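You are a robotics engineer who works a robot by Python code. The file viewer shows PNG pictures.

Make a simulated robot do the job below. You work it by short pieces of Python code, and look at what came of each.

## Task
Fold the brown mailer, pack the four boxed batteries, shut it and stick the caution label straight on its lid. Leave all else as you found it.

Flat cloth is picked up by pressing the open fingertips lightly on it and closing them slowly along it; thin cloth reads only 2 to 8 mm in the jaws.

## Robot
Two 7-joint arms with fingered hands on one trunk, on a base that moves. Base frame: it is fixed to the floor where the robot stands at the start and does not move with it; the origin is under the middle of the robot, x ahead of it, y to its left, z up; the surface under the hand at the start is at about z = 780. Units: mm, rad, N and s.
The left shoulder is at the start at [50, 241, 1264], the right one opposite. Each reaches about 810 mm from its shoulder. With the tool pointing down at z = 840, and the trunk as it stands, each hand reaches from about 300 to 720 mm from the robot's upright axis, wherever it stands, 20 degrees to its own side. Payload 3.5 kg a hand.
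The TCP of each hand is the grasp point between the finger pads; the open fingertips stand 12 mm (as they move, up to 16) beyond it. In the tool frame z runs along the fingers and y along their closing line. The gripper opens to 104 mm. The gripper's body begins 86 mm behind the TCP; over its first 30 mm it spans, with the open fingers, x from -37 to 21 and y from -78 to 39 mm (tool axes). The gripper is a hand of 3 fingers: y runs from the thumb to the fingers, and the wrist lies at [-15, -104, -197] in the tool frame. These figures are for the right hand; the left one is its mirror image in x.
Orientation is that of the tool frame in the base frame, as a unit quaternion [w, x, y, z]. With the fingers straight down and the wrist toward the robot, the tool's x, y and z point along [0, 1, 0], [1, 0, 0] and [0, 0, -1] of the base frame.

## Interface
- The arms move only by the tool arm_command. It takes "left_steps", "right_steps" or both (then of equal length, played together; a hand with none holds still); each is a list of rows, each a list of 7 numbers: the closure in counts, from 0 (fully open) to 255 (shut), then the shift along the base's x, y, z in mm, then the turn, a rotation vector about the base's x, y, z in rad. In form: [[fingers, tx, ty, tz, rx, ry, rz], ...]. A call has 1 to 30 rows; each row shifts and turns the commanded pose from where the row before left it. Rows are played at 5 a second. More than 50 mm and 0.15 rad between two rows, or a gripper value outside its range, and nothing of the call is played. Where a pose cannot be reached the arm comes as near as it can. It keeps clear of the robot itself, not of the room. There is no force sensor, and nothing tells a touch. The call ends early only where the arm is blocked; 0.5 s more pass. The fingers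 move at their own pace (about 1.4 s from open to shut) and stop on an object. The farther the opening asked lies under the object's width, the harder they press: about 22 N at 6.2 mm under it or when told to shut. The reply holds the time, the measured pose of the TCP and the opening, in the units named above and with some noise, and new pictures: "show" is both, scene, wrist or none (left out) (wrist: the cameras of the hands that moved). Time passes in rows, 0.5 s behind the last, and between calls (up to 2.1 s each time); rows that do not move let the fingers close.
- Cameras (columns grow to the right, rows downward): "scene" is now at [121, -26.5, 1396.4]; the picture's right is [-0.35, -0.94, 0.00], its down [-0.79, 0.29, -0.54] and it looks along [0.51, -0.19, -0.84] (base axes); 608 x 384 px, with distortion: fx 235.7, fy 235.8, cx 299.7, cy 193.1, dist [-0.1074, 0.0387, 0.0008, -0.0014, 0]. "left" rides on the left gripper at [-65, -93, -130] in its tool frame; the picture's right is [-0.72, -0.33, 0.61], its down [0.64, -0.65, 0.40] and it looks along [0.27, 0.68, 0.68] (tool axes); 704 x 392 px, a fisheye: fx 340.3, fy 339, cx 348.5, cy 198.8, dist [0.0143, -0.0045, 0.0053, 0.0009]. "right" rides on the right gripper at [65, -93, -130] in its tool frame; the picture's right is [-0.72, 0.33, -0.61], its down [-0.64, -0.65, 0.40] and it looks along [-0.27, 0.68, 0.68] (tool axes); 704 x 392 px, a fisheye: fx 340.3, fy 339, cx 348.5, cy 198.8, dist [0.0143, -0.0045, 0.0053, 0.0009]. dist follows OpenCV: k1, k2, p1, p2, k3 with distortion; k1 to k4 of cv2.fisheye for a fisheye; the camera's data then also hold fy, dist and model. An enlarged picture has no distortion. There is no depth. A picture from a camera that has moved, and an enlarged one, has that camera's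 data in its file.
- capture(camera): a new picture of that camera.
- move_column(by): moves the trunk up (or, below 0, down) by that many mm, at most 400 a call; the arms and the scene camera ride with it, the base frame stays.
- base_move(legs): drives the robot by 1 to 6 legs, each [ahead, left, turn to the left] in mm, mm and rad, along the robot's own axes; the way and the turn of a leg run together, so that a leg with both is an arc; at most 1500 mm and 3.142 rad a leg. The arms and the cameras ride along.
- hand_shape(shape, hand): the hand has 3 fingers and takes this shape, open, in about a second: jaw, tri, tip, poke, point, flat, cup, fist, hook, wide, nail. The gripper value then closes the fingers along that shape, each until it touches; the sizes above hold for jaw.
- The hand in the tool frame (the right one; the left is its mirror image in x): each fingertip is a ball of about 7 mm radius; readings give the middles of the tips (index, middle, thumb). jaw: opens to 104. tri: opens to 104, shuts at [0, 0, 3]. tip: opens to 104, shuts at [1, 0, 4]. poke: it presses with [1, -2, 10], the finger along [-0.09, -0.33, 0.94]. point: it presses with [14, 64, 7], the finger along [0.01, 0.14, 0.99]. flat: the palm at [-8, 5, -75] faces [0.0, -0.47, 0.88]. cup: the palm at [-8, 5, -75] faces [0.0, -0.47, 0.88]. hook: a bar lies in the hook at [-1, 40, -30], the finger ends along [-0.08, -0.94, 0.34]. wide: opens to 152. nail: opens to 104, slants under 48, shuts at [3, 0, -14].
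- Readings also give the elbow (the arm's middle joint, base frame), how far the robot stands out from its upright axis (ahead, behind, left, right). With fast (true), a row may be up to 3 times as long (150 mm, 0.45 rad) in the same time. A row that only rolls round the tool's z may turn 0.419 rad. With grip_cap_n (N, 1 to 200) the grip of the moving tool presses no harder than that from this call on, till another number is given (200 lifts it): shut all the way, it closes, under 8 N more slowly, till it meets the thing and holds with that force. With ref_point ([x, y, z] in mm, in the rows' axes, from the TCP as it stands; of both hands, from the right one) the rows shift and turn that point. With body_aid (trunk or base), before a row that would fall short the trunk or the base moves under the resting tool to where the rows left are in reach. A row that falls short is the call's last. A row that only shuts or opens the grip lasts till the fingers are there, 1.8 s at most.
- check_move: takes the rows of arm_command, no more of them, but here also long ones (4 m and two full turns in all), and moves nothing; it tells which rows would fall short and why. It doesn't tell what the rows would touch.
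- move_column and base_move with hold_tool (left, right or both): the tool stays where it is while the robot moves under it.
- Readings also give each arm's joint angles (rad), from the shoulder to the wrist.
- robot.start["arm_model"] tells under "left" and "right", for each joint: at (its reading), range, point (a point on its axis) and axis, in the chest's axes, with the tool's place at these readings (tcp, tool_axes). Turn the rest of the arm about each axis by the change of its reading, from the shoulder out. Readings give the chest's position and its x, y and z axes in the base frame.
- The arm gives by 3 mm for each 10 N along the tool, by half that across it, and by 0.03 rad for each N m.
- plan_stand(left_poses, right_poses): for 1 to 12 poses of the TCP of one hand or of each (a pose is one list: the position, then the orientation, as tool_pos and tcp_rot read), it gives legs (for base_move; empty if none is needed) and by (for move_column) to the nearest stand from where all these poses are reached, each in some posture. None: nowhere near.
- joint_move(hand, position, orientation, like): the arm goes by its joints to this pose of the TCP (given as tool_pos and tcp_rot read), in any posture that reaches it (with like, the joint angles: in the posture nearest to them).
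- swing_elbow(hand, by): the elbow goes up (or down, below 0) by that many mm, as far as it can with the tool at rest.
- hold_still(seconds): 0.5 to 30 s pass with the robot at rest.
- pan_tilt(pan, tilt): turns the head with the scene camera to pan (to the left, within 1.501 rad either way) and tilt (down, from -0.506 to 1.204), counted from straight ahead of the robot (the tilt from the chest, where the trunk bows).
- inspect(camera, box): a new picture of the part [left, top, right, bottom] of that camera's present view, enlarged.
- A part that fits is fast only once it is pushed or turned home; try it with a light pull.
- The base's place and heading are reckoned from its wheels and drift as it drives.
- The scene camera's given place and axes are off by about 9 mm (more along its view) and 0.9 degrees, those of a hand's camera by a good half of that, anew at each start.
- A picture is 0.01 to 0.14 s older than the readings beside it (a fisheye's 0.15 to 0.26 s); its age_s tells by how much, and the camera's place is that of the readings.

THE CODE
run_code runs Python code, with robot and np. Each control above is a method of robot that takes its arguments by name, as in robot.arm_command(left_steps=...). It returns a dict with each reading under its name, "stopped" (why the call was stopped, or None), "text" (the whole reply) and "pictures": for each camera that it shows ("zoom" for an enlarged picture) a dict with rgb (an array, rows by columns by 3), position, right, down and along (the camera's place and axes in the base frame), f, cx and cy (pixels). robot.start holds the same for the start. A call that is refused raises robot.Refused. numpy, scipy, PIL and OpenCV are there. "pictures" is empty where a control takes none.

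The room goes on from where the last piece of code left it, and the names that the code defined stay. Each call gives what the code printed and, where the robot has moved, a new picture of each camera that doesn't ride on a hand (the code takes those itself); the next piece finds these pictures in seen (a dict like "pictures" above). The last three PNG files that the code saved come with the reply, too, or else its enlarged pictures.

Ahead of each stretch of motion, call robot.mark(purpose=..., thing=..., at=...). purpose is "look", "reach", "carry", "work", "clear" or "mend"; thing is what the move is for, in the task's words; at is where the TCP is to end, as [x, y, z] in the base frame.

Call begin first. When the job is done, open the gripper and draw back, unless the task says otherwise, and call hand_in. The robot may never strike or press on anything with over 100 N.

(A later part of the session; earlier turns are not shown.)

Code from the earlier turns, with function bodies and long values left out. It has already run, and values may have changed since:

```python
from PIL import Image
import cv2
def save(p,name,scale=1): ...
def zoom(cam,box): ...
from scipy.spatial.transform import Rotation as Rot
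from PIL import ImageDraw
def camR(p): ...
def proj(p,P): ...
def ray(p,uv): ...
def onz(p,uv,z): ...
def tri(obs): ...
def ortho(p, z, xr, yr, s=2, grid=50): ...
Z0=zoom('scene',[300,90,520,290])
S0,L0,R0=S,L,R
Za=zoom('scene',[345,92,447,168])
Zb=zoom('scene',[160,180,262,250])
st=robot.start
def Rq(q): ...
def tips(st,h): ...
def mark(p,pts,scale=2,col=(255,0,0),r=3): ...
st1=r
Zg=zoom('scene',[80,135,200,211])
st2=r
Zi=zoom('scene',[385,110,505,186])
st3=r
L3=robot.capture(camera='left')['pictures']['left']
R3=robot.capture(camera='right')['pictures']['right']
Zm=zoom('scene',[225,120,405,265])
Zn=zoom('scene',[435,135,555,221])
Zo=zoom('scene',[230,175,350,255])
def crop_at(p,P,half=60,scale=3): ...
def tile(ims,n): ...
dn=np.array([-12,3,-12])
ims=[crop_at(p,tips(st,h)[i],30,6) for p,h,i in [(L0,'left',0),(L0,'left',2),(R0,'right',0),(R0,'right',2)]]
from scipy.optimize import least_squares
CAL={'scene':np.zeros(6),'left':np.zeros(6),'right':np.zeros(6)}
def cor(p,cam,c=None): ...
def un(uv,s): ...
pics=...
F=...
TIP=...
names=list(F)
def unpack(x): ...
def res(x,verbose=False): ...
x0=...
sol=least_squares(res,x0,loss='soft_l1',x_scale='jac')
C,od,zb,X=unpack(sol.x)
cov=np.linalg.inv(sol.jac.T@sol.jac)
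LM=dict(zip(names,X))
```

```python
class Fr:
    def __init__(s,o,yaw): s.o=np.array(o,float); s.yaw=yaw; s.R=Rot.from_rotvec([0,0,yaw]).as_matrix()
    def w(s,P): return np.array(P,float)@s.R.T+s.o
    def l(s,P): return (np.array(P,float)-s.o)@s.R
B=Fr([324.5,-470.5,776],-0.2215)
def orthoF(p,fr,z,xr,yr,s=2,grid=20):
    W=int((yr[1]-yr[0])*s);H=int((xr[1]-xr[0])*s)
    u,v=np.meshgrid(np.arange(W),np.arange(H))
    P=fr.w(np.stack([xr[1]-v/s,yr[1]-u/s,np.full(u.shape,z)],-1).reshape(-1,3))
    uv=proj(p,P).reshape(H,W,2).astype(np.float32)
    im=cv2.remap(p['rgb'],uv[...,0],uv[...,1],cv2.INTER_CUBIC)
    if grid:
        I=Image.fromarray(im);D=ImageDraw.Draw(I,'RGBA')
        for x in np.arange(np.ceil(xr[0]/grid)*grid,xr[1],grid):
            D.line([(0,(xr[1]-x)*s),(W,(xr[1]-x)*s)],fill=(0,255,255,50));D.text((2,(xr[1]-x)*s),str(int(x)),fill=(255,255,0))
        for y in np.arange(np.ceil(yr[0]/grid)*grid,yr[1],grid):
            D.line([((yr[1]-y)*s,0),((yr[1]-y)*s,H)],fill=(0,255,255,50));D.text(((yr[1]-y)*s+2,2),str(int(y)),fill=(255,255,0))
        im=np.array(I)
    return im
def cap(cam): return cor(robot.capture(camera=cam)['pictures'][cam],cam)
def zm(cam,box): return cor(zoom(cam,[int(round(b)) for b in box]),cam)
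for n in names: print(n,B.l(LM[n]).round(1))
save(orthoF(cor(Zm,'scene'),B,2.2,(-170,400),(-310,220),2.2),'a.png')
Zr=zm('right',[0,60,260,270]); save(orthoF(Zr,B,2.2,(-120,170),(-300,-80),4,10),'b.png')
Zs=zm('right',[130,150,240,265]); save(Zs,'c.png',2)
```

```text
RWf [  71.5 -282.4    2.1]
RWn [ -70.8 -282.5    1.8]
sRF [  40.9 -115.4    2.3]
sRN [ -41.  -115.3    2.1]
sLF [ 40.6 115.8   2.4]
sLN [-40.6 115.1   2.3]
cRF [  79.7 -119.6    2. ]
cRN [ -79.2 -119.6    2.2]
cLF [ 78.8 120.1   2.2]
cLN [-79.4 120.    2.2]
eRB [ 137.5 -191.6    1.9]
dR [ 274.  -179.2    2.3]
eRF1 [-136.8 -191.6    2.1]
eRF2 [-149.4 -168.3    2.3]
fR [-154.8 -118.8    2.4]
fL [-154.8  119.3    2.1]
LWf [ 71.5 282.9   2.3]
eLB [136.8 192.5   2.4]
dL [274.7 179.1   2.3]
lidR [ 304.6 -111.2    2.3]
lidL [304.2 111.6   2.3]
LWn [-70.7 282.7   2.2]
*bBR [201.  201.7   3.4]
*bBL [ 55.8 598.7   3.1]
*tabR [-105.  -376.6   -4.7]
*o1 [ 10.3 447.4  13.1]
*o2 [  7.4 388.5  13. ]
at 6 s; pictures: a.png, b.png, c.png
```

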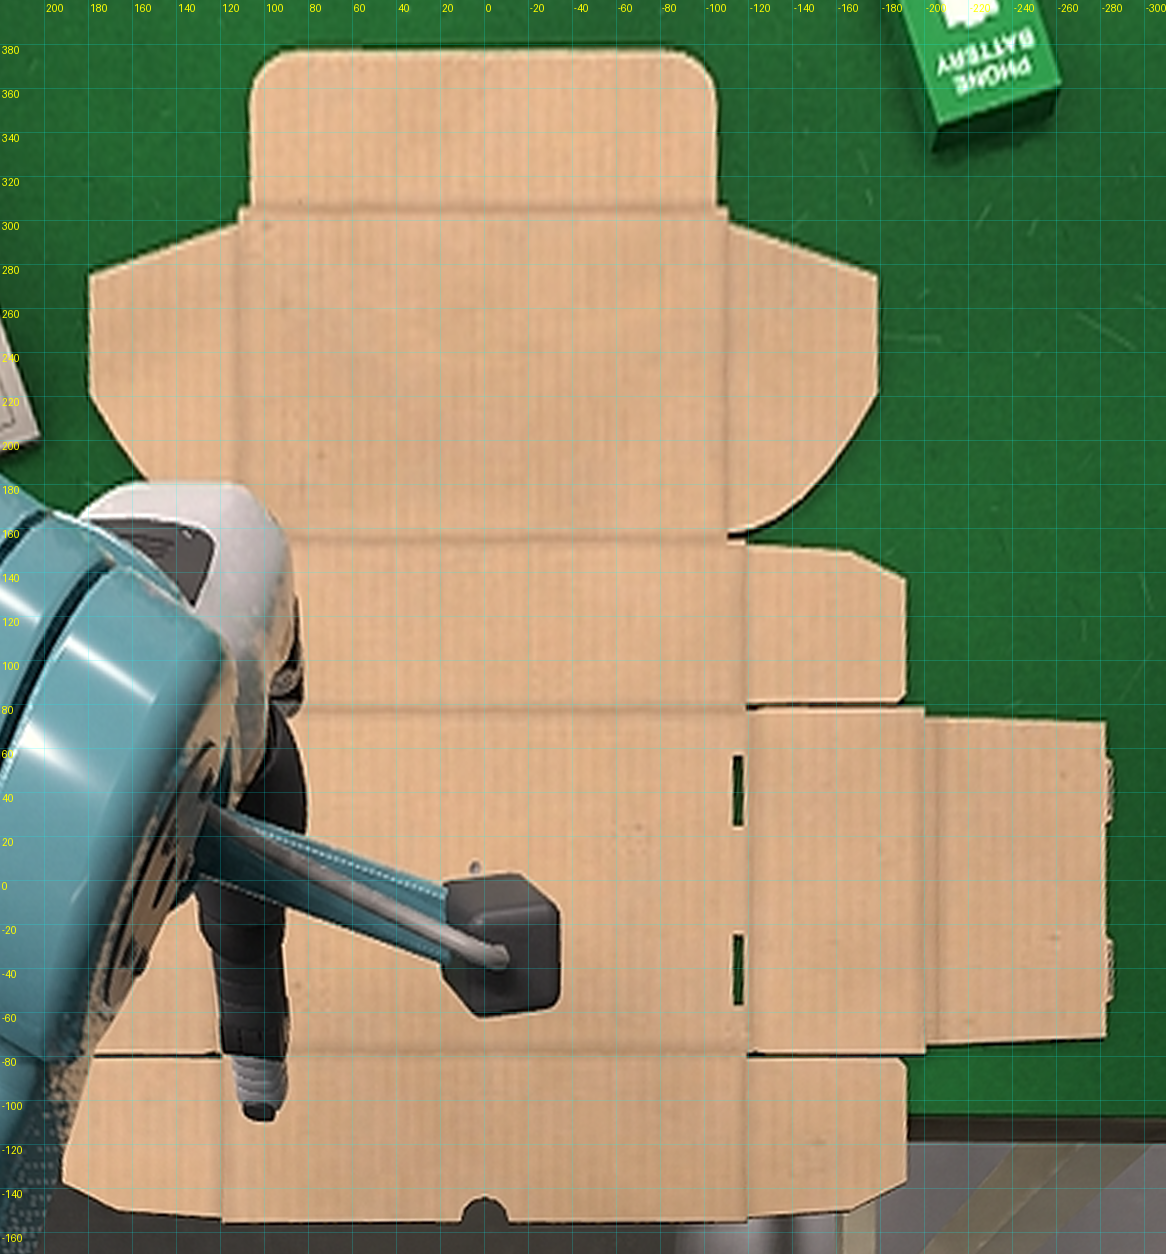

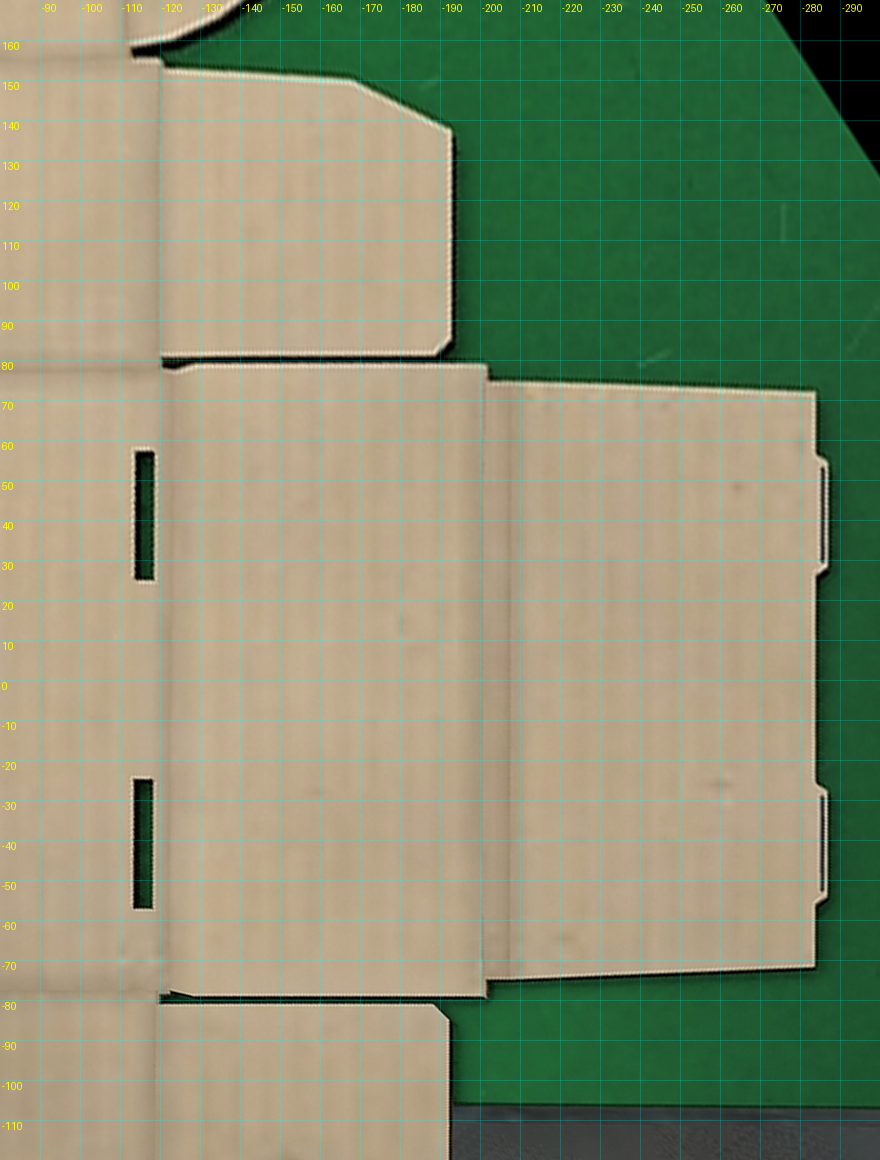

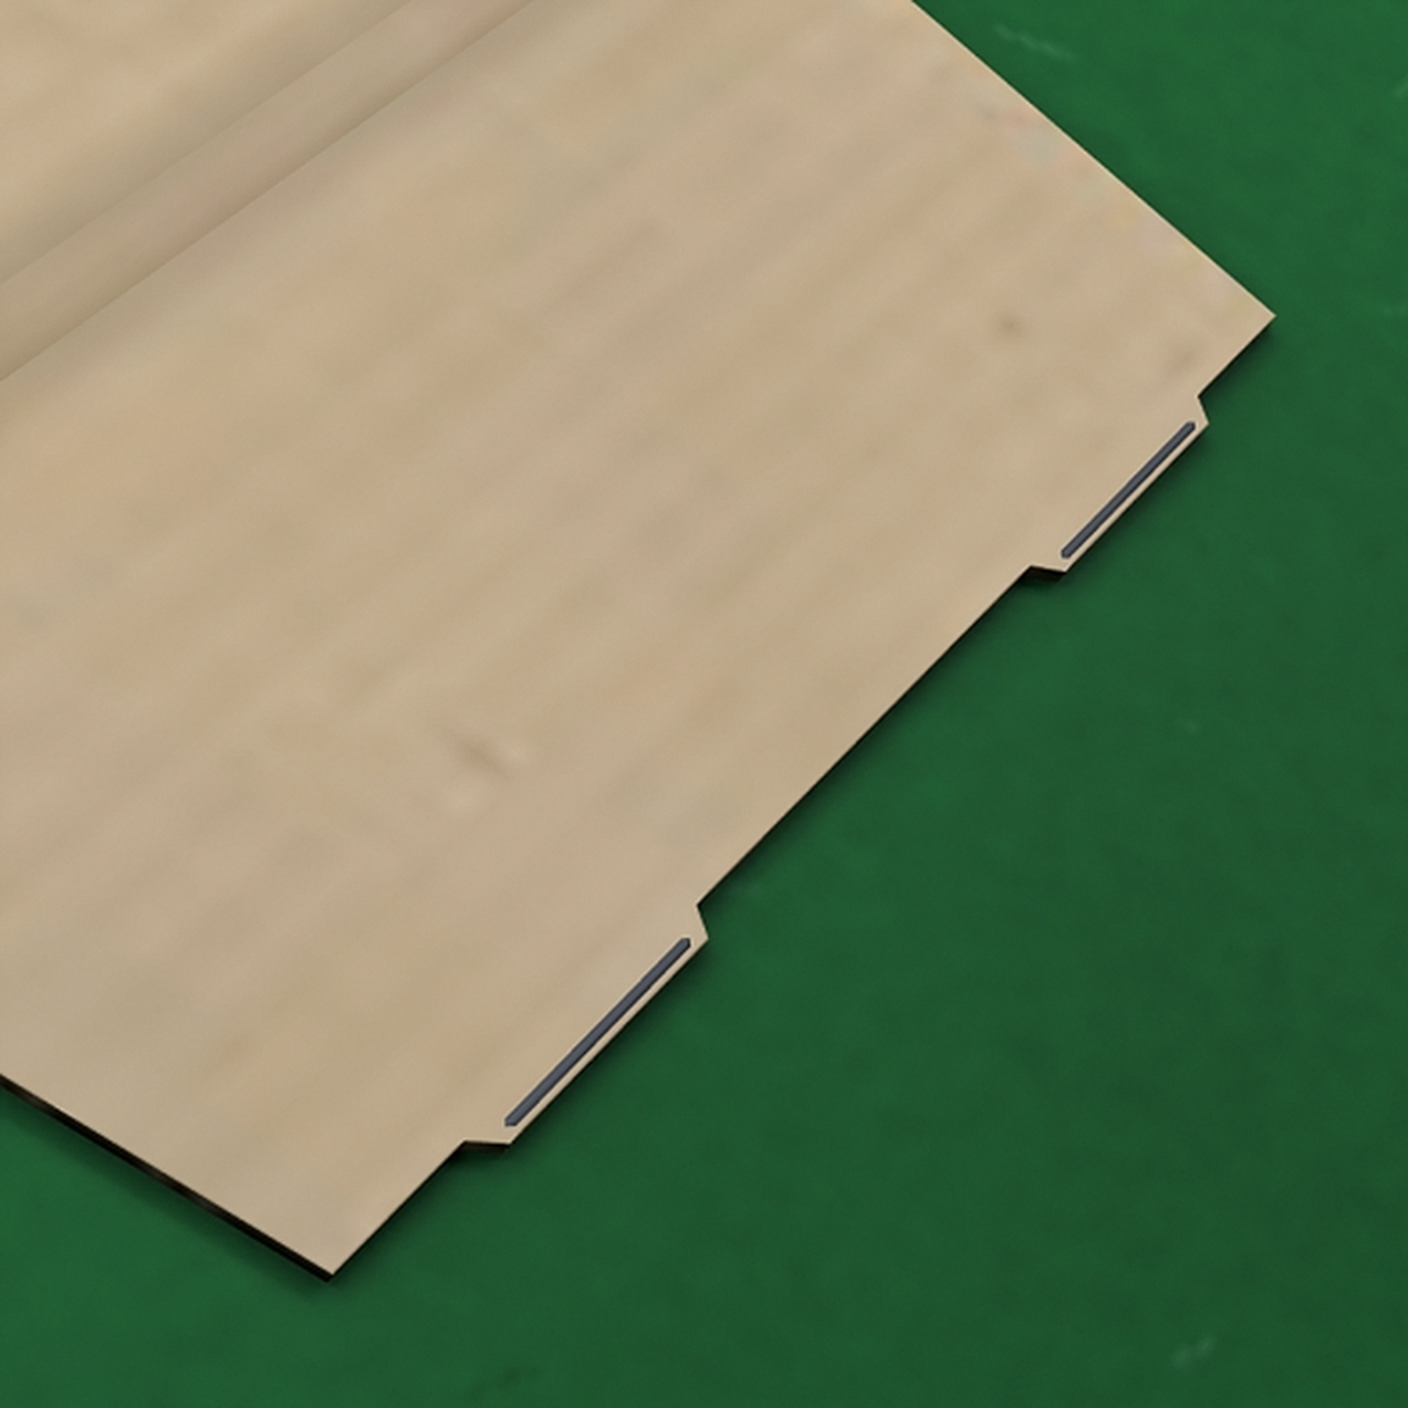

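```python
def totool(p,s,h):
    Rt=Rq(s[h+'_tcp_rot']); q=dict(p)
    q['position']=(p['position']-np.array(s[h+'_tool_pos']))@Rt
    for k in ['right','down','along']: q[k]=p[k]@Rt
    return q
tZa=totool(cor(Za,'scene'),st,'right');tZn=totool(cor(Zn,'scene'),st3,'right');tR=totool(cor(R0,'right'),st,'right')
print('thumb IP pin',tri([(tZa,(287,290)),(tZn,(197,301)),(tR,(304,352))]))
print('idx DIP pin',tri([(tZa,(161,160)),(tZn,(92,144))]))
print('idx PIP pin',tri([(tZa,(178,132)),(tZn,(120,125)),(tR,un((760,275),1.9))]))
def onplane(p,uv,n,d):
    r=ray(p,uv);n=np.array(n,float);return p['position']+r*(d-n@p['position'])/(n@r)
TF=Fr([0,0,0],0)
def sideview(p,x=0,s=4,yr=(-150,120),zr=(-220,30)):
    W=int((yr[1]-yr[0])*s);H=int((zr[1]-zr[0])*s)
    u,v=np.meshgrid(np.arange(W),np.arange(H))
    P=np.stack([np.full(u.shape,x),yr[1]-u/s,zr[0]+v/s],-1).reshape(-1,3)
    uv=proj(p,P).reshape(H,W,2).astype(np.float32)
    I=Image.fromarray(cv2.remap(p['rgb'],uv[...,0],uv[...,1],cv2.INTER_CUBIC));D=ImageDraw.Draw(I,'RGBA')
    for z in range(zr[0],zr[1],20): D.line([(0,(z-zr[0])*s),(W,(z-zr[0])*s)],fill=(0,255,255,70));D.text((2,(z-zr[0])*s),str(z),fill=(255,255,0))
    for y in range(-200,200,20): D.line([((yr[1]-y)*s,0),((yr[1]-y)*s,H)],fill=(0,255,255,70));D.text(((yr[1]-y)*s+2,2),str(y),fill=(255,255,0))
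    return np.array(I)
save(sideview(tZn,4),'a.png'); save(Zn,'b.png',2)
# arm model
AM=robot.start['arm_model']
def fk(h,q,full=False):
    m=AM[h]; T=np.eye(4); pts=[];axs=[]
    for i in range(7):
        p=np.array(m['point'][i]);a=np.array(m['axis'][i]);a=a/np.linalg.norm(a)
        pts.append(T[:3,:3]@p+T[:3,3]);axs.append(T[:3,:3]@a)
        Ri=Rot.from_rotvec(a*(q[i]-m['at'][i])).as_matrix();Ti=np.eye(4);Ti[:3,:3]=Ri;Ti[:3,3]=p-Ri@p;T=T@Ti
    P=T[:3,:3]@np.array(m['tcp'])+T[:3,3];Rt=T[:3,:3]@np.array(m['tool_axes']).T
    return (P,Rt,np.array(pts),np.array(axs)) if full else (P,Rt)
def chest(s): return np.array(s['chest position']),np.array(s['chest axes']).T
c0,Rc=chest(st3)
for h in ['left','right']:
    P,Rt,pts,axs=fk(h,st3[h+'_joint angles'],True); print(c0+Rc@P,st3[h+'_tool_pos'],((pts-P)@Rt).round())
    print(np.linalg.norm(pts[3]-pts[1]),np.linalg.norm(pts[5]-pts[3]))
print(B.l([*st3['robot x, y, heading'][:2],0]))
```

```text
thumb IP pin (array([  7.9845, -52.6682, -17.0919]), [0.47720398206395587, 1.3940147990737797, 1.4657943551217087])
idx DIP pin (array([ 26.6889,  37.5146, -26.8485]), [0.6114918118054459, 0.6114918118054483])
idx PIP pin (array([ 18.7483,  39.8707, -39.5371]), [0.9169708179106779, 0.5910600559569975, 0.4067841419371775])
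[ 206.1782 -376.573   994.4373] [204.8, -374.6, 995.0] [[ 113. -355. -269.]
 [ 180. -355. -269.]
 [ 178. -325. -184.]
 [ 156. -233.    7.]
 [ 104. -178.  -47.]
 [  15. -104. -197.]
 [  15.  -71. -153.]]
303.0041088777197 279.91626963403087
[ 163.1179 -807.406  1002.5672] [162.7, -806.2, 1002.0] [[ 195. -406. -261.]
 [ 128. -406. -261.]
 [  69. -392. -194.]
 [ -72. -333.  -46.]
 [ -65. -248.  -84.]
 [ -15. -104. -197.]
 [ -15.  -71. -153.]]
303.04285347736135 279.89694163858
[-541.3624    7.4483 -776.    ]
at 6 s; pictures: a.png, b.png
```

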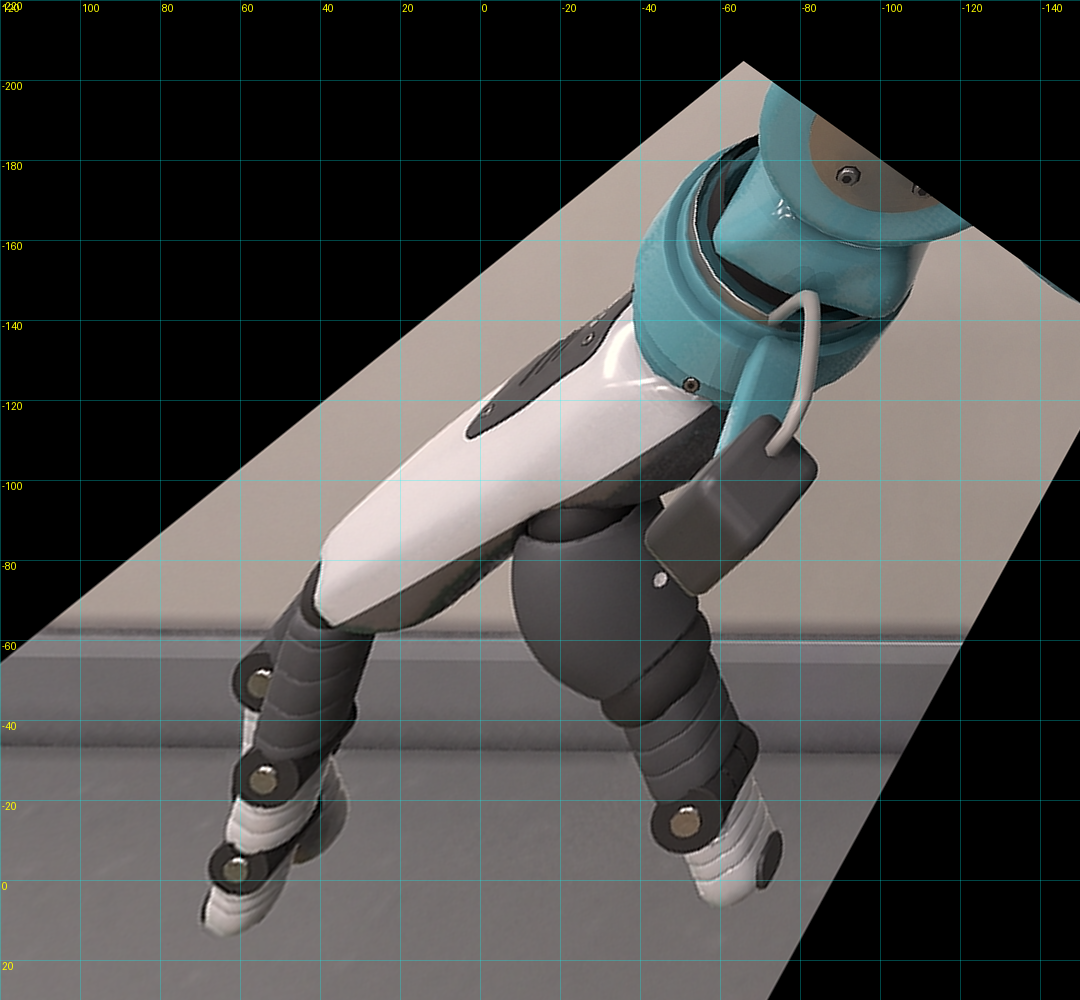

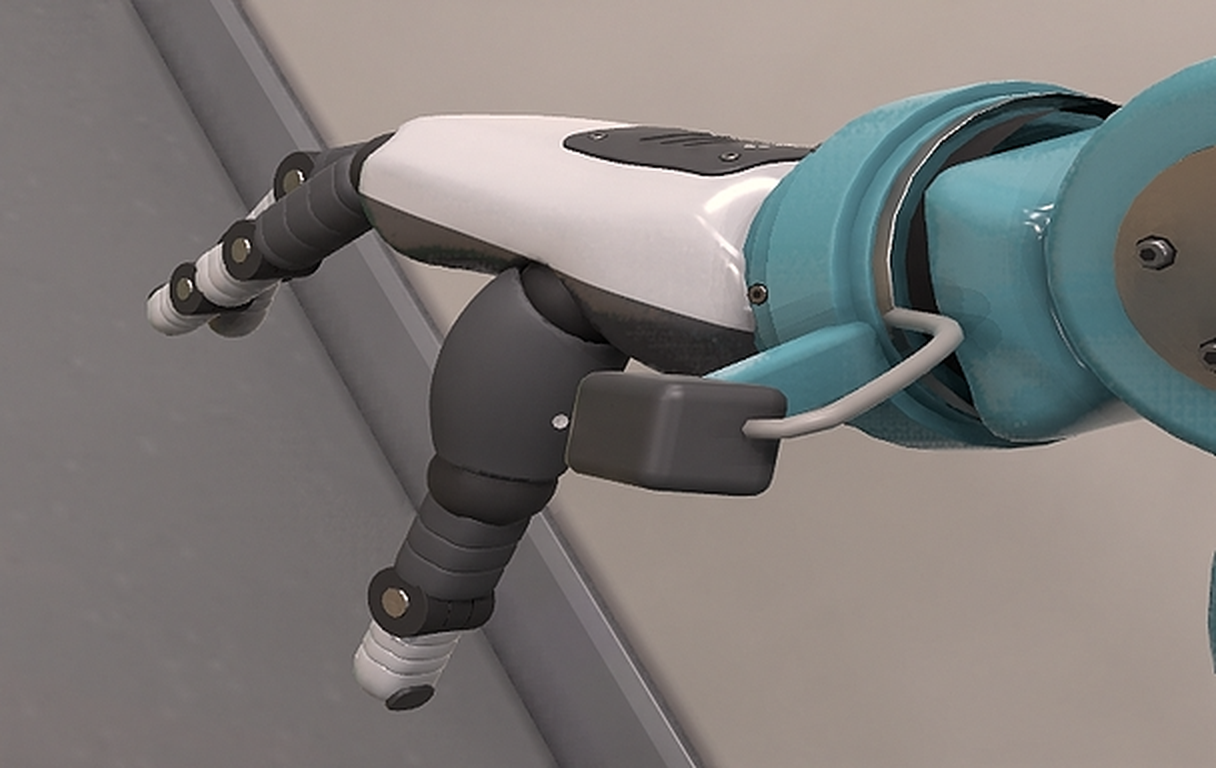

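```python
def Rx(a): return Rot.from_rotvec([np.radians(a),0,0]).as_matrix()
def Ry(a): return Rot.from_rotvec([0,np.radians(a),0]).as_matrix()
def Rz(a): return Rot.from_rotvec([0,0,np.radians(a)]).as_matrix()
DOWN=np.array([[0,1,0],[1,0,0],[0,0,-1.]]).T
def G(w): return float(np.clip(round(255*(1-w/104.)),0,255))
# blank model: name:(parent, hinge point, axis (fold positive), polygon)
PAN={'base':(None,None,None,[(-78,-122),(78,-122),(78,122),(-78,122)]),
'F':('base',(-78,0),(0,1),[(-78,-119),(-155,-119),(-155,119),(-78,119)]),
'K':('base',(78,0),(0,-1),[(78,-119),(155.5,-119),(155.5,119),(78,119)]),
'lid':('K',(155.5,0),(0,-1),[(155.5,-111.5),(305,-111.5),(305,111.5),(155.5,111.5)]),
'tuck':('lid',(305,0),(0,-1),[(305,-106),(356,-106),(371,-100),(378,-85),(378,85),(371,100),(356,106),(305,106)])}
for s_,n_ in [(1,'L'),(-1,'R')]:
    m=lambda L_:[(x,s_*y) for x,y in L_]
    PAN['eF'+n_]=('F',(0,s_*119.5),(s_,0),m([(-81,119.5),(-81,188),(-85,192),(-137,192),(-150,167),(-153,119.5)]))
    PAN['eK'+n_]=('K',(0,s_*119.5),(s_,0),m([(81,119.5),(81,188),(85,192),(137,192),(150,167),(153,119.5)]))
    PAN['o'+n_]=('base',(0,s_*122),(s_,0),m([(-79,122),(-79,201),(79,201),(79,122)]))
    PAN['t'+n_]=('o'+n_,(0,s_*201),(s_,0),m([(-75,201),(-75,207),(75,207),(75,201)]))
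    PAN['i'+n_]=('t'+n_,(0,s_*207),(s_,0),m([(-75,207),(-71.5,283),(-56,283),(-54,286),(-28,286),(-26,283),(26,283),(28,286),(54,286),(56,283),(71.5,283),(75,207)]))
    PAN['d'+n_]=('lid',(0,s_*111.5),(s_,0),m([(158,111.5),(162,127),(175,145),(196,163),(222,179),(274.5,179),(299,111.5)]))
ZM=1.2
def panT(n,A):
    par,hp,ax,_=PAN[n]
    if par is None: return np.eye(4)
    p=np.array([*hp,ZM]);Ri=Rot.from_rotvec(np.array([*ax,0.])*np.radians(A.get(n,0))).as_matrix();Ti=np.eye(4);Ti[:3,:3]=Ri;Ti[:3,3]=p-Ri@p
    return panT(par,A)@Ti
def ppt(n,A,xy,off=0):
    T=panT(n,A);return T[:3,:3]@np.array([xy[0],xy[1],ZM+off])+T[:3,3]
def overlay(p,fr,A,scale=2,only=None,pts=[]):
    I=Image.fromarray(p['rgb']).resize((int(p['rgb'].shape[1]*scale),int(p['rgb'].shape[0]*scale)),Image.LANCZOS);D=ImageDraw.Draw(I,'RGBA')
    for n in (only if only is not None else PAN):
        V=np.array([ppt(n,A,xy) for xy in PAN[n][3]]);V=np.vstack([V,V[:1]])
        Q=np.vstack([np.linspace(V[i],V[i+1],8) for i in range(len(V)-1)])
        uv=(proj(p,fr.w(Q))+.5)*scale-.5
        D.line([tuple(x) for x in uv],fill=(0,60,255,170),width=1)
    for P in pts:
        u,v=(proj(p,P)[0]+.5)*scale-.5;D.ellipse([u-3,v-3,u+3,v+3],outline=(255,0,0))
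    return np.array(I)
cur=st3
CMD={h:(np.array(cur[h+'_tool_pos']),Rq(cur[h+'_tcp_rot']),0.) for h in ['left','right']}
from scipy.interpolate import PchipInterpolator
def path(start,wps,n=None,vmax=45,wmax=0.135,smooth=True):
    # wps: list of (P,R,grip) in world; gives poses per row on a smooth curve
    K=[start]+list(wps); t=[0]
    for a,b in zip(K[:-1],K[1:]):
        t.append(t[-1]+max(np.linalg.norm(b[0]-a[0])/vmax,Rot.from_matrix(b[1]@a[1].T).magnitude()/wmax,abs(b[2]-a[2])/45,0.05))
    t=np.array(t); Ps=np.array([k[0] for k in K]); Rs=Rot.from_matrix([k[1] for k in K])
    from scipy.spatial.transform import Slerp
    f=PchipInterpolator(t,Ps) if smooth and len(K)>2 else (lambda x:np.stack([np.interp(x,t,Ps[:,i]) for i in range(3)],-1))
    N=n or int(np.ceil(t[-1]))
    while True:
        ts=np.minimum(np.linspace(0,t[-1],N+1),t[-1]); PP=f(ts)
        if n or np.linalg.norm(np.diff(PP,axis=0),axis=1).max()<49: break
        N+=1
    RR=Slerp(t,Rs)(ts).as_matrix(); gg=np.interp(ts,t,[k[2] for k in K])
    return [(PP[i],RR[i],gg[i]) for i in range(1,N+1)]
def torows(start,poses):
    rows=[];a=start
    for b in poses:
        rows.append([int(round(b[2]))]+[float(x) for x in b[0]-a[0]]+[float(x) for x in Rot.from_matrix(b[1]@a[1].T).as_rotvec()]);a=b
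    return rows
def W(P,Rm,g,fr=None):
    fr=fr or B
    return (fr.w(P),fr.R@Rm,g)
def pad(a,n,h): return a+[a[-1] if a else CMD[h]]*(n-len(a))
def status(r=None):
    r=r or cur
    for h in ['left','right']:
        P=np.array(r[h+'_tool_pos']);Rt=Rq(r[h+'_tcp_rot'])
        print(h,'B',B.l(P).round(1),'err',((P-CMD[h][0])@B.R).round(1),'rot',np.degrees(Rot.from_matrix(Rt@CMD[h][1].T).as_rotvec()@B.R).round(1),'open',r[h+'_opening'],'q',np.round(r[h+'_joint angles'],2))
        print('   tips',B.l(tips(r,h)).round(1).tolist())
def go(left=None,right=None,quiet=False,**kw):
    global cur
    n=max(len(left or []),len(right or []))
    PL={h:pad(list(p),n,h) for h,p in [('left',left),('right',right)] if p}
    for i in range(0,n,30):
        args={h+'_steps':torows(CMD[h],p[i:i+30]) for h,p in PL.items()}
        r=robot.arm_command(**args,**kw);cur=r
        for h,p in PL.items(): CMD[h]=p[i:i+30][-1]
        if r['stopped']:
            print('STOPPED',r['stopped']);print(r['text']);break
    extra=[l for l in r['text'].split('\n') if l.split(':')[0] not in r]
    if extra: print('TEXT',extra)
    if not quiet: status(r)
    return r
def chk(left=None,right=None):
    n=max(len(left or []),len(right or []))
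    PL={h:pad(list(p),n,h) for h,p in [('left',left),('right',right)] if p}
    idx=list(range(n)) if n<=30 else sorted(set(np.linspace(0,n-1,30).round().astype(int)))
    r=robot.check_move(**{h+'_steps':torows(CMD[h],[p[i] for i in idx]) for h,p in PL.items()})
    print(n,'rows:',[l for l in r['text'].split('\n') if l.split(':')[0] not in cur]);return r
# plan
Rhold=Rz(90)@DOWN
pr=path(CMD['right'],[W([0,-120,110],Rz(70)@DOWN,200),W([10,-60,50],Rhold,255),W([10,-60,20],Rhold,255)])
def fwall(phi,beta,w,r=58,Y=45):
    Rm=Ry(-beta)@DOWN; c=np.array([-78-r*np.cos(np.radians(phi)),Y,1+r*np.sin(np.radians(phi))])
    return W(c-3*Rm[:,2],Rm,G(w))
Rm=Ry(-55)@DOWN
pl=path(CMD['left'],[W([-190,50,70],Ry(-45)@DOWN,G(70)),W([-185,45,10],Rm,G(60)),fwall(-3,55,60,r=68)])
print(len(pl),len(pr));r=chk(pl,pr);print(r['text'])
```

```text
9 13
13 rows: ["left hand would fall short: row 3, 4, 5, 6, 7, 8 (row 3: the arm would meet the robot's body; short by 12.0 mm and 0.052 rad; another posture of the arm reaches the last pose; with body_aid the robot looks for a place from which the rows are in reach)", 'right hand would fall short: row 13 (row 13: the arm is stretched; short by 4.0 mm and 0.0 rad; the last pose is in reach with the trunk moved by -100.0 mm; with body_aid the robot looks for a place from which the rows are in reach)', 'left fingertips at the last pose, as now bent (base frame): [[224.0, -408.0, 821.0], [229.0, -392.0, 821.0], [159.0, -387.0, 726.0]]', 'right fingertips at the last pose, as now bent (base frame): [[328.0, -473.0, 794.0], [344.0, -475.0, 793.0], [308.0, -588.0, 795.0]]']
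left hand would fall short: row 3, 4, 5, 6, 7, 8 (row 3: the arm would meet the robot's body; short by 12.0 mm and 0.052 rad; another posture of the arm reaches the last pose; with body_aid the robot looks for a place from which the rows are in reach)
right hand would fall short: row 13 (row 13: the arm is stretched; short by 4.0 mm and 0.0 rad; the last pose is in reach with the trunk moved by -100.0 mm; with body_aid the robot looks for a place from which the rows are in reach)
left fingertips at the last pose, as now bent (base frame): [[224.0, -408.0, 821.0], [229.0, -392.0, 821.0], [159.0, -387.0, 726.0]]
right fingertips at the last pose, as now bent (base frame): [[328.0, -473.0, 794.0], [344.0, -475.0, 793.0], [308.0, -588.0, 795.0]]
at 6 s; pictures: scene
```

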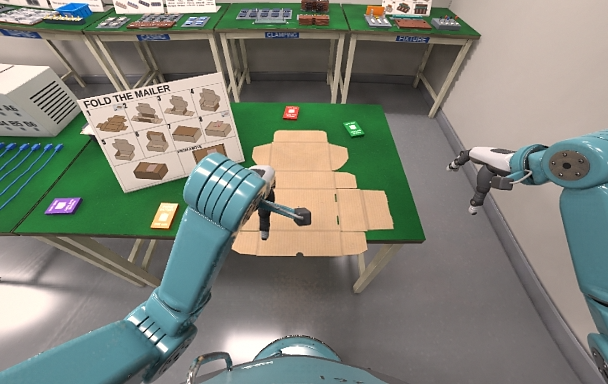

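```python
robot.mark(purpose='reach',thing='brown mailer',at=B.w([-140,45,0]).tolist())
cur=robot.move_column(by=-70); print(cur['text'])
def sync(hs=('left','right')):
    for h in hs: CMD[h]=(np.array(cur[h+'_tool_pos']),Rq(cur[h+'_tcp_rot']),CMD[h][2])
sync();status()
def chk(left=None,right=None):
    n=max(len(left or []),len(right or []))
    PL={h:pad(list(p),n,h) for h,p in [('left',left),('right',right)] if p}
    idx=list(range(n)) if n<=30 else sorted(set(np.linspace(0,n-1,30).round().astype(int)))
    r=robot.check_move(**{h+'_steps':torows(CMD[h],[p[i] for i in idx]) for h,p in PL.items()})
    print(n,'rows:',[l for l in r['text'].split('\n') if 'fingertips at' not in l])
Rhold=Rz(75)@DOWN
pr=path(CMD['right'],[W([0,-120,90],Rz(60)@DOWN,200),W([10,-60,45],Rhold,255),W([10,-60,12],Rhold,255)])
def fwall(phi,beta,w,r=58,Y=45,lean=20):
    Rm=Ry(-beta)@DOWN@Ry(lean); c=np.array([-78-r*np.cos(np.radians(phi)),Y,1+r*np.sin(np.radians(phi))])
    return W(c-3*Rm[:,2],Rm,G(w))
print(B.R.T@fwall(0,55,60)[1])
for lean in [-20,-30]:
  for b in [45,55]:
    Rm=Ry(-b)@DOWN@Ry(lean)
    pl=path(CMD['left'],[W([-185,70,70],Ry(-b+10)@DOWN@Ry(lean),G(70)),W([-180,55,10],Rm,G(60)),fwall(-3,b,60,r=68,lean=lean)])
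    pl2=path(pl[-1],[fwall(p,min(b,90-p*0.9),12,lean=lean*(1-p/150)) for p in range(20,120,10)])
    print(lean,b,Rm[:,2]);chk(pl+pl2,pr)
```

```text
time_s: 7.9
left_tool_pos: [203.9, -375.7, 925.1]
left_tcp_rot: [0.0, 0.779, 0.627, 0.001]
left_opening: 103.6
left_shape: jaw
left_fingertips: [[-7.0, 57.9, 3.1], [10.4, 59.6, 4.1], [-0.6, -59.3, 2.3]]
left_joint angles: [0.428, -0.038, -0.668, 2.288, -0.274, -2.011, 0.51]
left_elbow: [13.6, -177.8, 912.9]
right_tool_pos: [163.4, -806.1, 934.1]
right_tcp_rot: [0.0, 0.78, 0.626, -0.001]
right_opening: 103.7
right_shape: jaw
right_fingertips: [[4.9, 58.3, 3.3], [-11.3, 59.1, 4.1], [0.3, -59.1, 2.4]]
right_joint angles: [0.25, 0.862, 0.08, 2.162, 0.766, -1.51, 0.391]
right_elbow: [-188.7, -831.2, 1005.4]
trunk travel left (down, up): [-290.0, 464.0]
robot x, y, heading: [-202.3, -344.6, -0.217]
stands out: [532.0, 240.0, 302.0, 547.0]
chest position: [-155.2, -356.5, 1195.3]
chest axes: [[0.9672, -0.2148, -0.1353], [0.2168, 0.9762, -0.0001], [0.1321, -0.0292, 0.9908]]
head pan, tilt: [-0.002, 0.948]
left B [-138.5   66.   149.1] err [0. 0. 0.] rot [0. 0. 0.] open 103.6 q [ 0.43 -0.04 -0.67  2.29 -0.27 -2.01  0.51]
   tips [[-80.5, 59.3, 146.1], [-78.9, 76.8, 145.1], [-197.8, 65.0, 146.7]]
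right B [ -83.4 -362.8  158.1] err [0. 0. 0.] rot [0. 0. 0.] open 103.7 q [ 0.25  0.86  0.08  2.16  0.77 -1.51  0.39]
   tips [[-25.2, -357.7, 154.7], [-24.3, -373.9, 153.9], [-142.5, -362.7, 155.8]]
[[-0.2802  0.5736  0.7698]
 [ 0.9397  0.      0.342 ]
 [ 0.1962  0.8192 -0.539 ]]
-20 45 [ 0.6645 -0.342  -0.6645]
19 rows: ['every row is in reach']
-20 55 [ 0.7698 -0.342  -0.539 ]
21 rows: ["left hand would fall short: row 4, 5, 6, 7, 8 (row 4: the arm would meet the robot's body; short by 10.0 mm and 0.087 rad; another posture of the arm reaches the last pose; with body_aid the robot looks for a place from which the rows are in reach)"]
-30 45 [ 0.6124 -0.5    -0.6124]
20 rows: ['left hand would fall short: row 3 (row 3: joint 4 at its end (1 is at the shoulder); short by 5.0 mm and 0.052 rad; another posture of the arm reaches the last pose; with body_aid the robot looks for a place from which the rows are in reach)']
-30 55 [ 0.7094 -0.5    -0.4967]
22 rows: ['left hand would fall short: row 3, 19, 20, 21, 22 (row 3: joint 4 at its end (1 is at the shoulder); short by 4.0 mm and 0.035 rad; another posture of the arm reaches the last pose; with body_aid the robot looks for a place from which the rows are in reach)']
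at 8 s; pictures: scene
```

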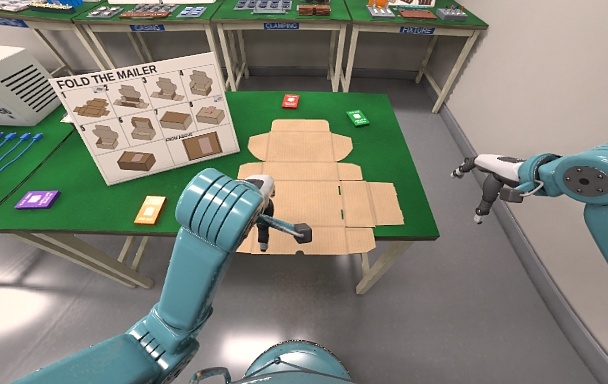

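```python
def bytip(T,Rm,w,which='thumb',fr=None):
    off={'thumb':np.array([0,-(w/2+8),3.]),'fingers':np.array([0,(w/2+7),3.5]),'mid':np.array([0,0,3.])}[which]
    return W(np.array(T,float)-Rm@off,Rm,G(w),fr)
Rm=Ry(-45)@DOWN@Ry(-20)
pl=path(CMD['left'],[bytip([-195,60,45],Ry(-33)@DOWN@Ry(-15),75),bytip([-178,52,-18],Rm,62),bytip([-148,45,-24],Rm,60)])
pr=path(CMD['right'],[W([0,-120,90],Rz(60)@DOWN,200),W([10,-60,45],Rhold,255),W([10,-60,22],Rhold,255)])
n=max(len(pl),len(pr)); 
pl=path(CMD['left'],[bytip([-195,60,45],Ry(-33)@DOWN@Ry(-15),75),bytip([-178,52,-18],Rm,62),bytip([-148,45,-24],Rm,60)],n=n)
chk(pl,pr)
robot.mark(purpose='reach',thing='front wall and base of the mailer',at=pl[-1][0].tolist())
r=go(pl,pr)
def look(box=None,cams=('left','right'),A=None,fr=None,s=2.2):
    global ZS,HC
    ZS=zm('scene',box or [215,130,415,270]); HC={c:cap(c) for c in cams}
    pts=np.vstack([tips(cur,'left'),tips(cur,'right')])
    save(overlay(ZS,fr or B,A or {},s,only=None if A is not None else [],pts=pts),'a.png')
    for c,f in zip(cams,['b.png','c.png']): save(overlay(HC[c],fr or B,A or {},1.9,only=None if A is not None else [],pts=pts),f)
look(A={})
```

```text
11 rows: ['every row is in reach']
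left B [-122.3   45.7    5.3] err [ 0.8 -0.3  0.4] rot [ 0.1  0.  -0.2] open 57.6 q [-0.07  0.32 -0.77  1.79 -1.53 -0.51  1.92]
   tips [[-94.2, 38.7, 30.6], [-92.4, 53.6, 25.6], [-143.7, 44.9, -20.4]]
right B [  7.9 -60.9  20.1] err [-2.1 -0.9 -1.9] rot [-0.1  0.1 -0.1] open 0.0 q [ 0.87  0.23 -0.69  1.18  1.07 -1.23 -0.86]
   tips [[2.6, -55.7, 16.1], [19.5, -58.9, 15.9], [6.4, -69.7, 16.7]]
at 11 s; pictures: scene, a.png, b.png, c.png
```

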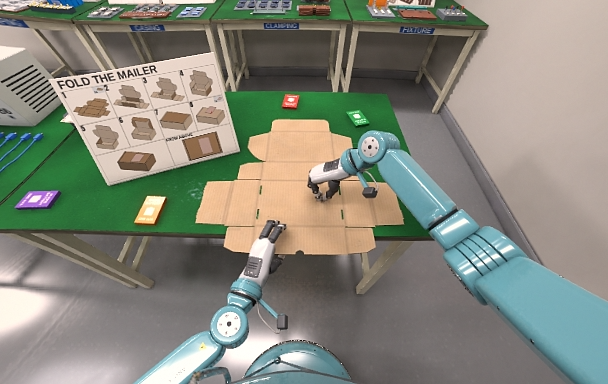

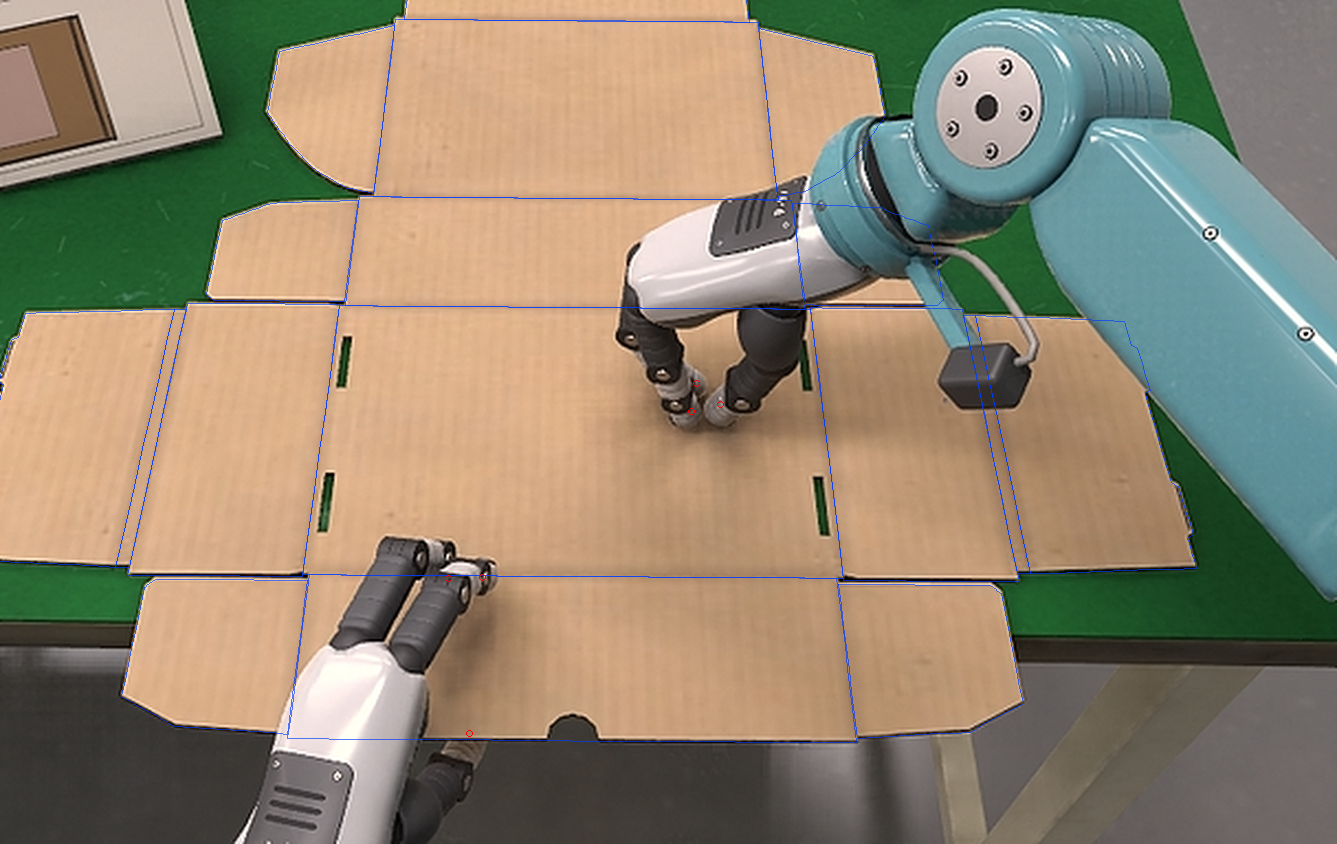

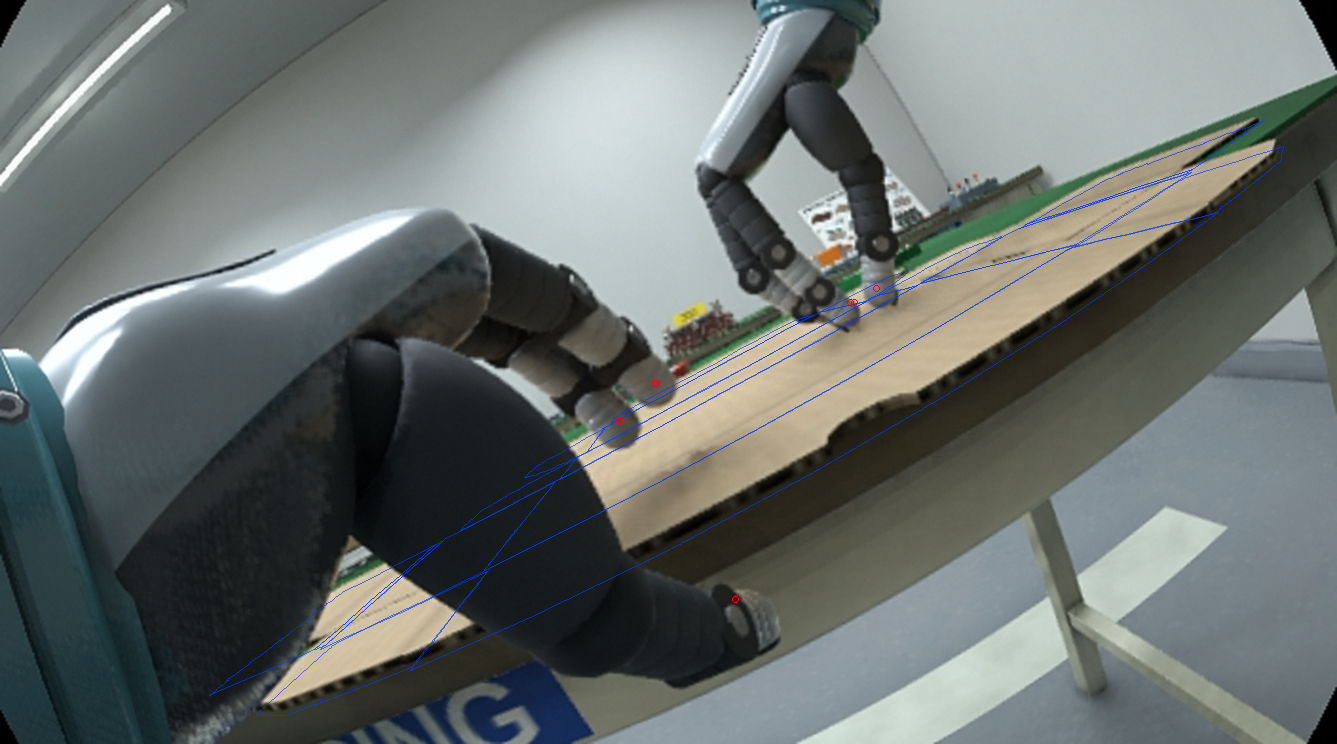

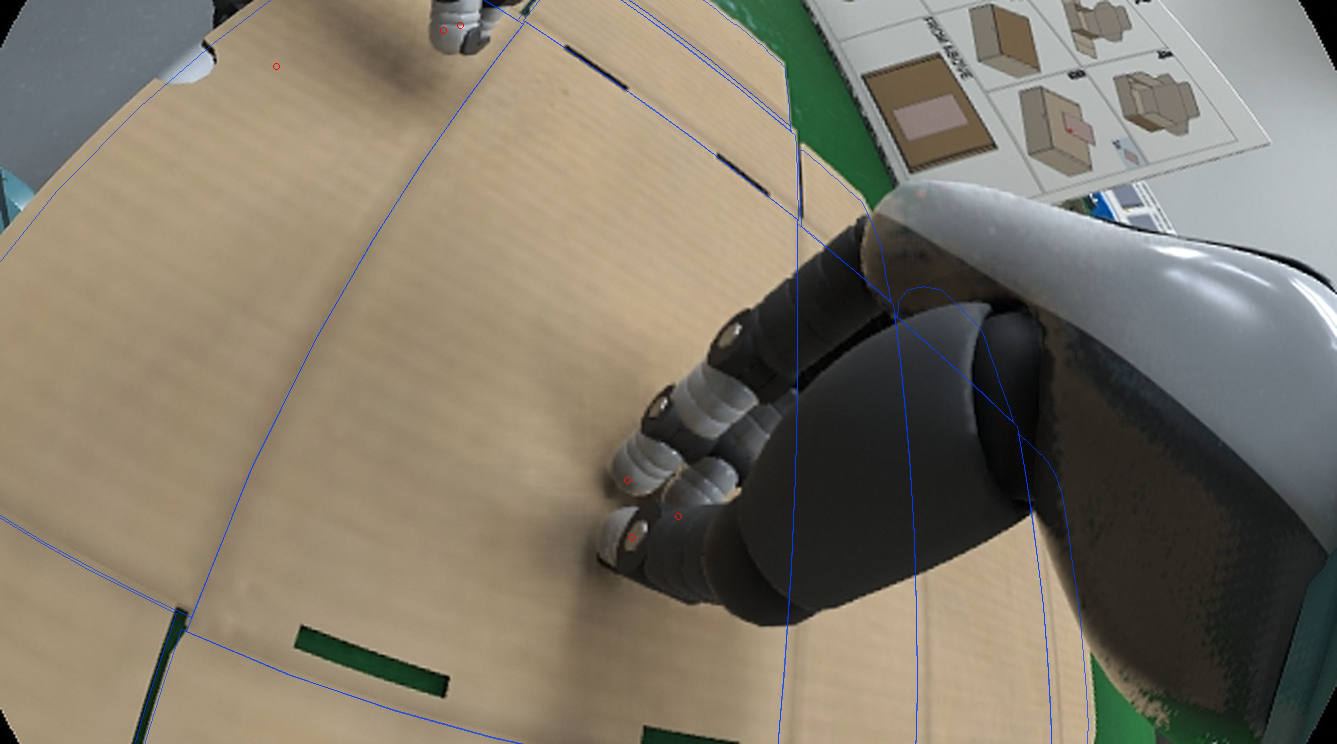

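```python
robot.mark(purpose='work',thing='base of the mailer (hold it down)',at=B.w([10,-60,13]).tolist())
def shift(h,d,g=None,fr=None,Rl=None):
    fr=fr or B;P,Rm,g0=CMD[h]
    return (P+fr.R@np.array(d,float),Rm if Rl is None else fr.R@Rl@fr.R.T@Rm,g0 if g is None else g)
for k in range(3):
    r=go(right=[shift('right',[0,0,-2.5])],quiet=True)
    e=(np.array(r['right_tool_pos'])-CMD['right'][0])@B.R
    print(e.round(1),B.l(tips(r,'right')).round(1).tolist(),r['right_fingertips'])
    if e[2]>0: break
```

```text
[-1.8  0.9 -1.4] [[3.9, -56.2, 14.2], [19.0, -61.4, 14.5], [8.0, -63.7, 15.9]] [[4.9, 1.7, 3.9], [-11.0, 0.6, 3.6], [-1.0, -4.4, 2.2]]
[-1.4 -0.5  0.6] [[3.5, -57.0, 13.6], [19.4, -62.8, 14.0], [8.4, -63.4, 15.2]] [[5.8, 2.0, 4.0], [-11.0, 0.6, 3.6], [-0.6, -2.9, 2.4]]
at 12 s; pictures: scene
```

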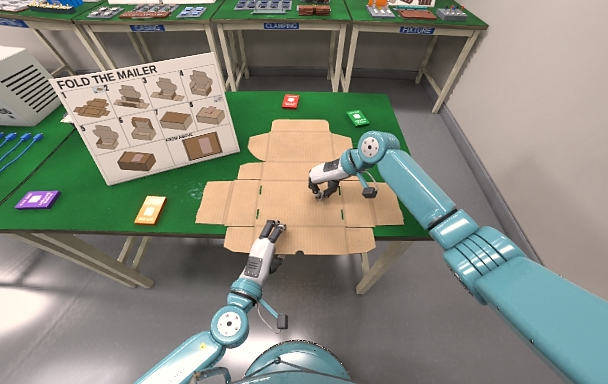

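```python
def res2(x): return np.concatenate([res(x),[(x[21]-782.3)/0.3]])
sol=least_squares(res2,sol.x,loss='soft_l1',x_scale='jac')
C,od,zb,X=unpack(sol.x); LM=dict(zip(names,X)); CAL.update(C); print(C,zb)
o=np.mean([LM[k] for k in ['sRF','sRN','sLF','sLN']],0);print(o)
B=Fr([o[0],o[1],780],-0.2215)
for n in ['RWf','LWf','cRF','cLN','lidL','fR']: print(n,B.l(LM[n]).round(1))
def fw(phi,beta,w,r=60,Y=45,lean=-20):
    Rm=Ry(-beta)@DOWN@Ry(lean); p=np.radians(phi)
    T=np.array([-78,Y,1.2])+r*np.array([-np.cos(p),0,np.sin(p)])+9*np.array([-np.sin(p),0,-np.cos(p)])
    return bytip(T,Rm,w)
wps=[fw(0,45,50,r=64),fw(15,45,38,r=62),fw(30,45,26),fw(45,40,16),fw(60,30,14,lean=-16),fw(75,17,14,lean=-12),fw(90,4,14,lean=-9),fw(102,-6,14,lean=-7),fw(114,-16,14,lean=-5)]
pl=path(CMD['left'],wps,vmax=14,wmax=0.1)
chk(pl)
robot.mark(purpose='work',thing='front wall of the mailer (fold up)',at=pl[-1][0].tolist())
r=go(pl)
look(A={'F':114})
```

```text
{'scene': array([  4.6957, -15.3579,  10.0155,   0.0054,   0.0008,  -0.0062]), 'left': array([-0.4407,  2.5308,  4.3888, -0.0048, -0.0014,  0.0117]), 'right': array([ 2.1212,  2.1219, 13.2281, -0.0038, -0.0081, -0.0009])} 782.2608089713414
[ 321.8537 -470.0367  782.3195]
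RWf [  70.9 -280.6    2.1]
LWf [ 71.1 281.1   2.3]
cRF [  79.1 -118.8    2.1]
cLN [-78.9 119.1   2.3]
lidL [301.9 111.    2.3]
fR [-153.8 -118.1    2.5]
14 rows: ['every row is in reach']
left B [-49.2  44.8  59.6] err [-2.6 -0.4  1.2] rot [ 0.   0.2 -0.7] open 12.3 q [ 0.83  0.2  -0.86  1.64  0.43 -1.66  0.91]
   tips [[-36.8, 38.6, 52.6], [-37.1, 55.4, 51.9], [-64.9, 43.9, 60.5]]
right B [ 11.8 -60.4  13.6] err [-0.9 -0.6  0.6] rot [-0.  -0.1 -0.3] open 0.0 q [ 0.87  0.23 -0.69  1.16  1.07 -1.22 -0.86]
   tips [[6.8, -57.0, 9.6], [22.6, -62.8, 10.0], [11.6, -63.4, 11.2]]
at 15 s; pictures: scene, a.png, b.png, c.png
```

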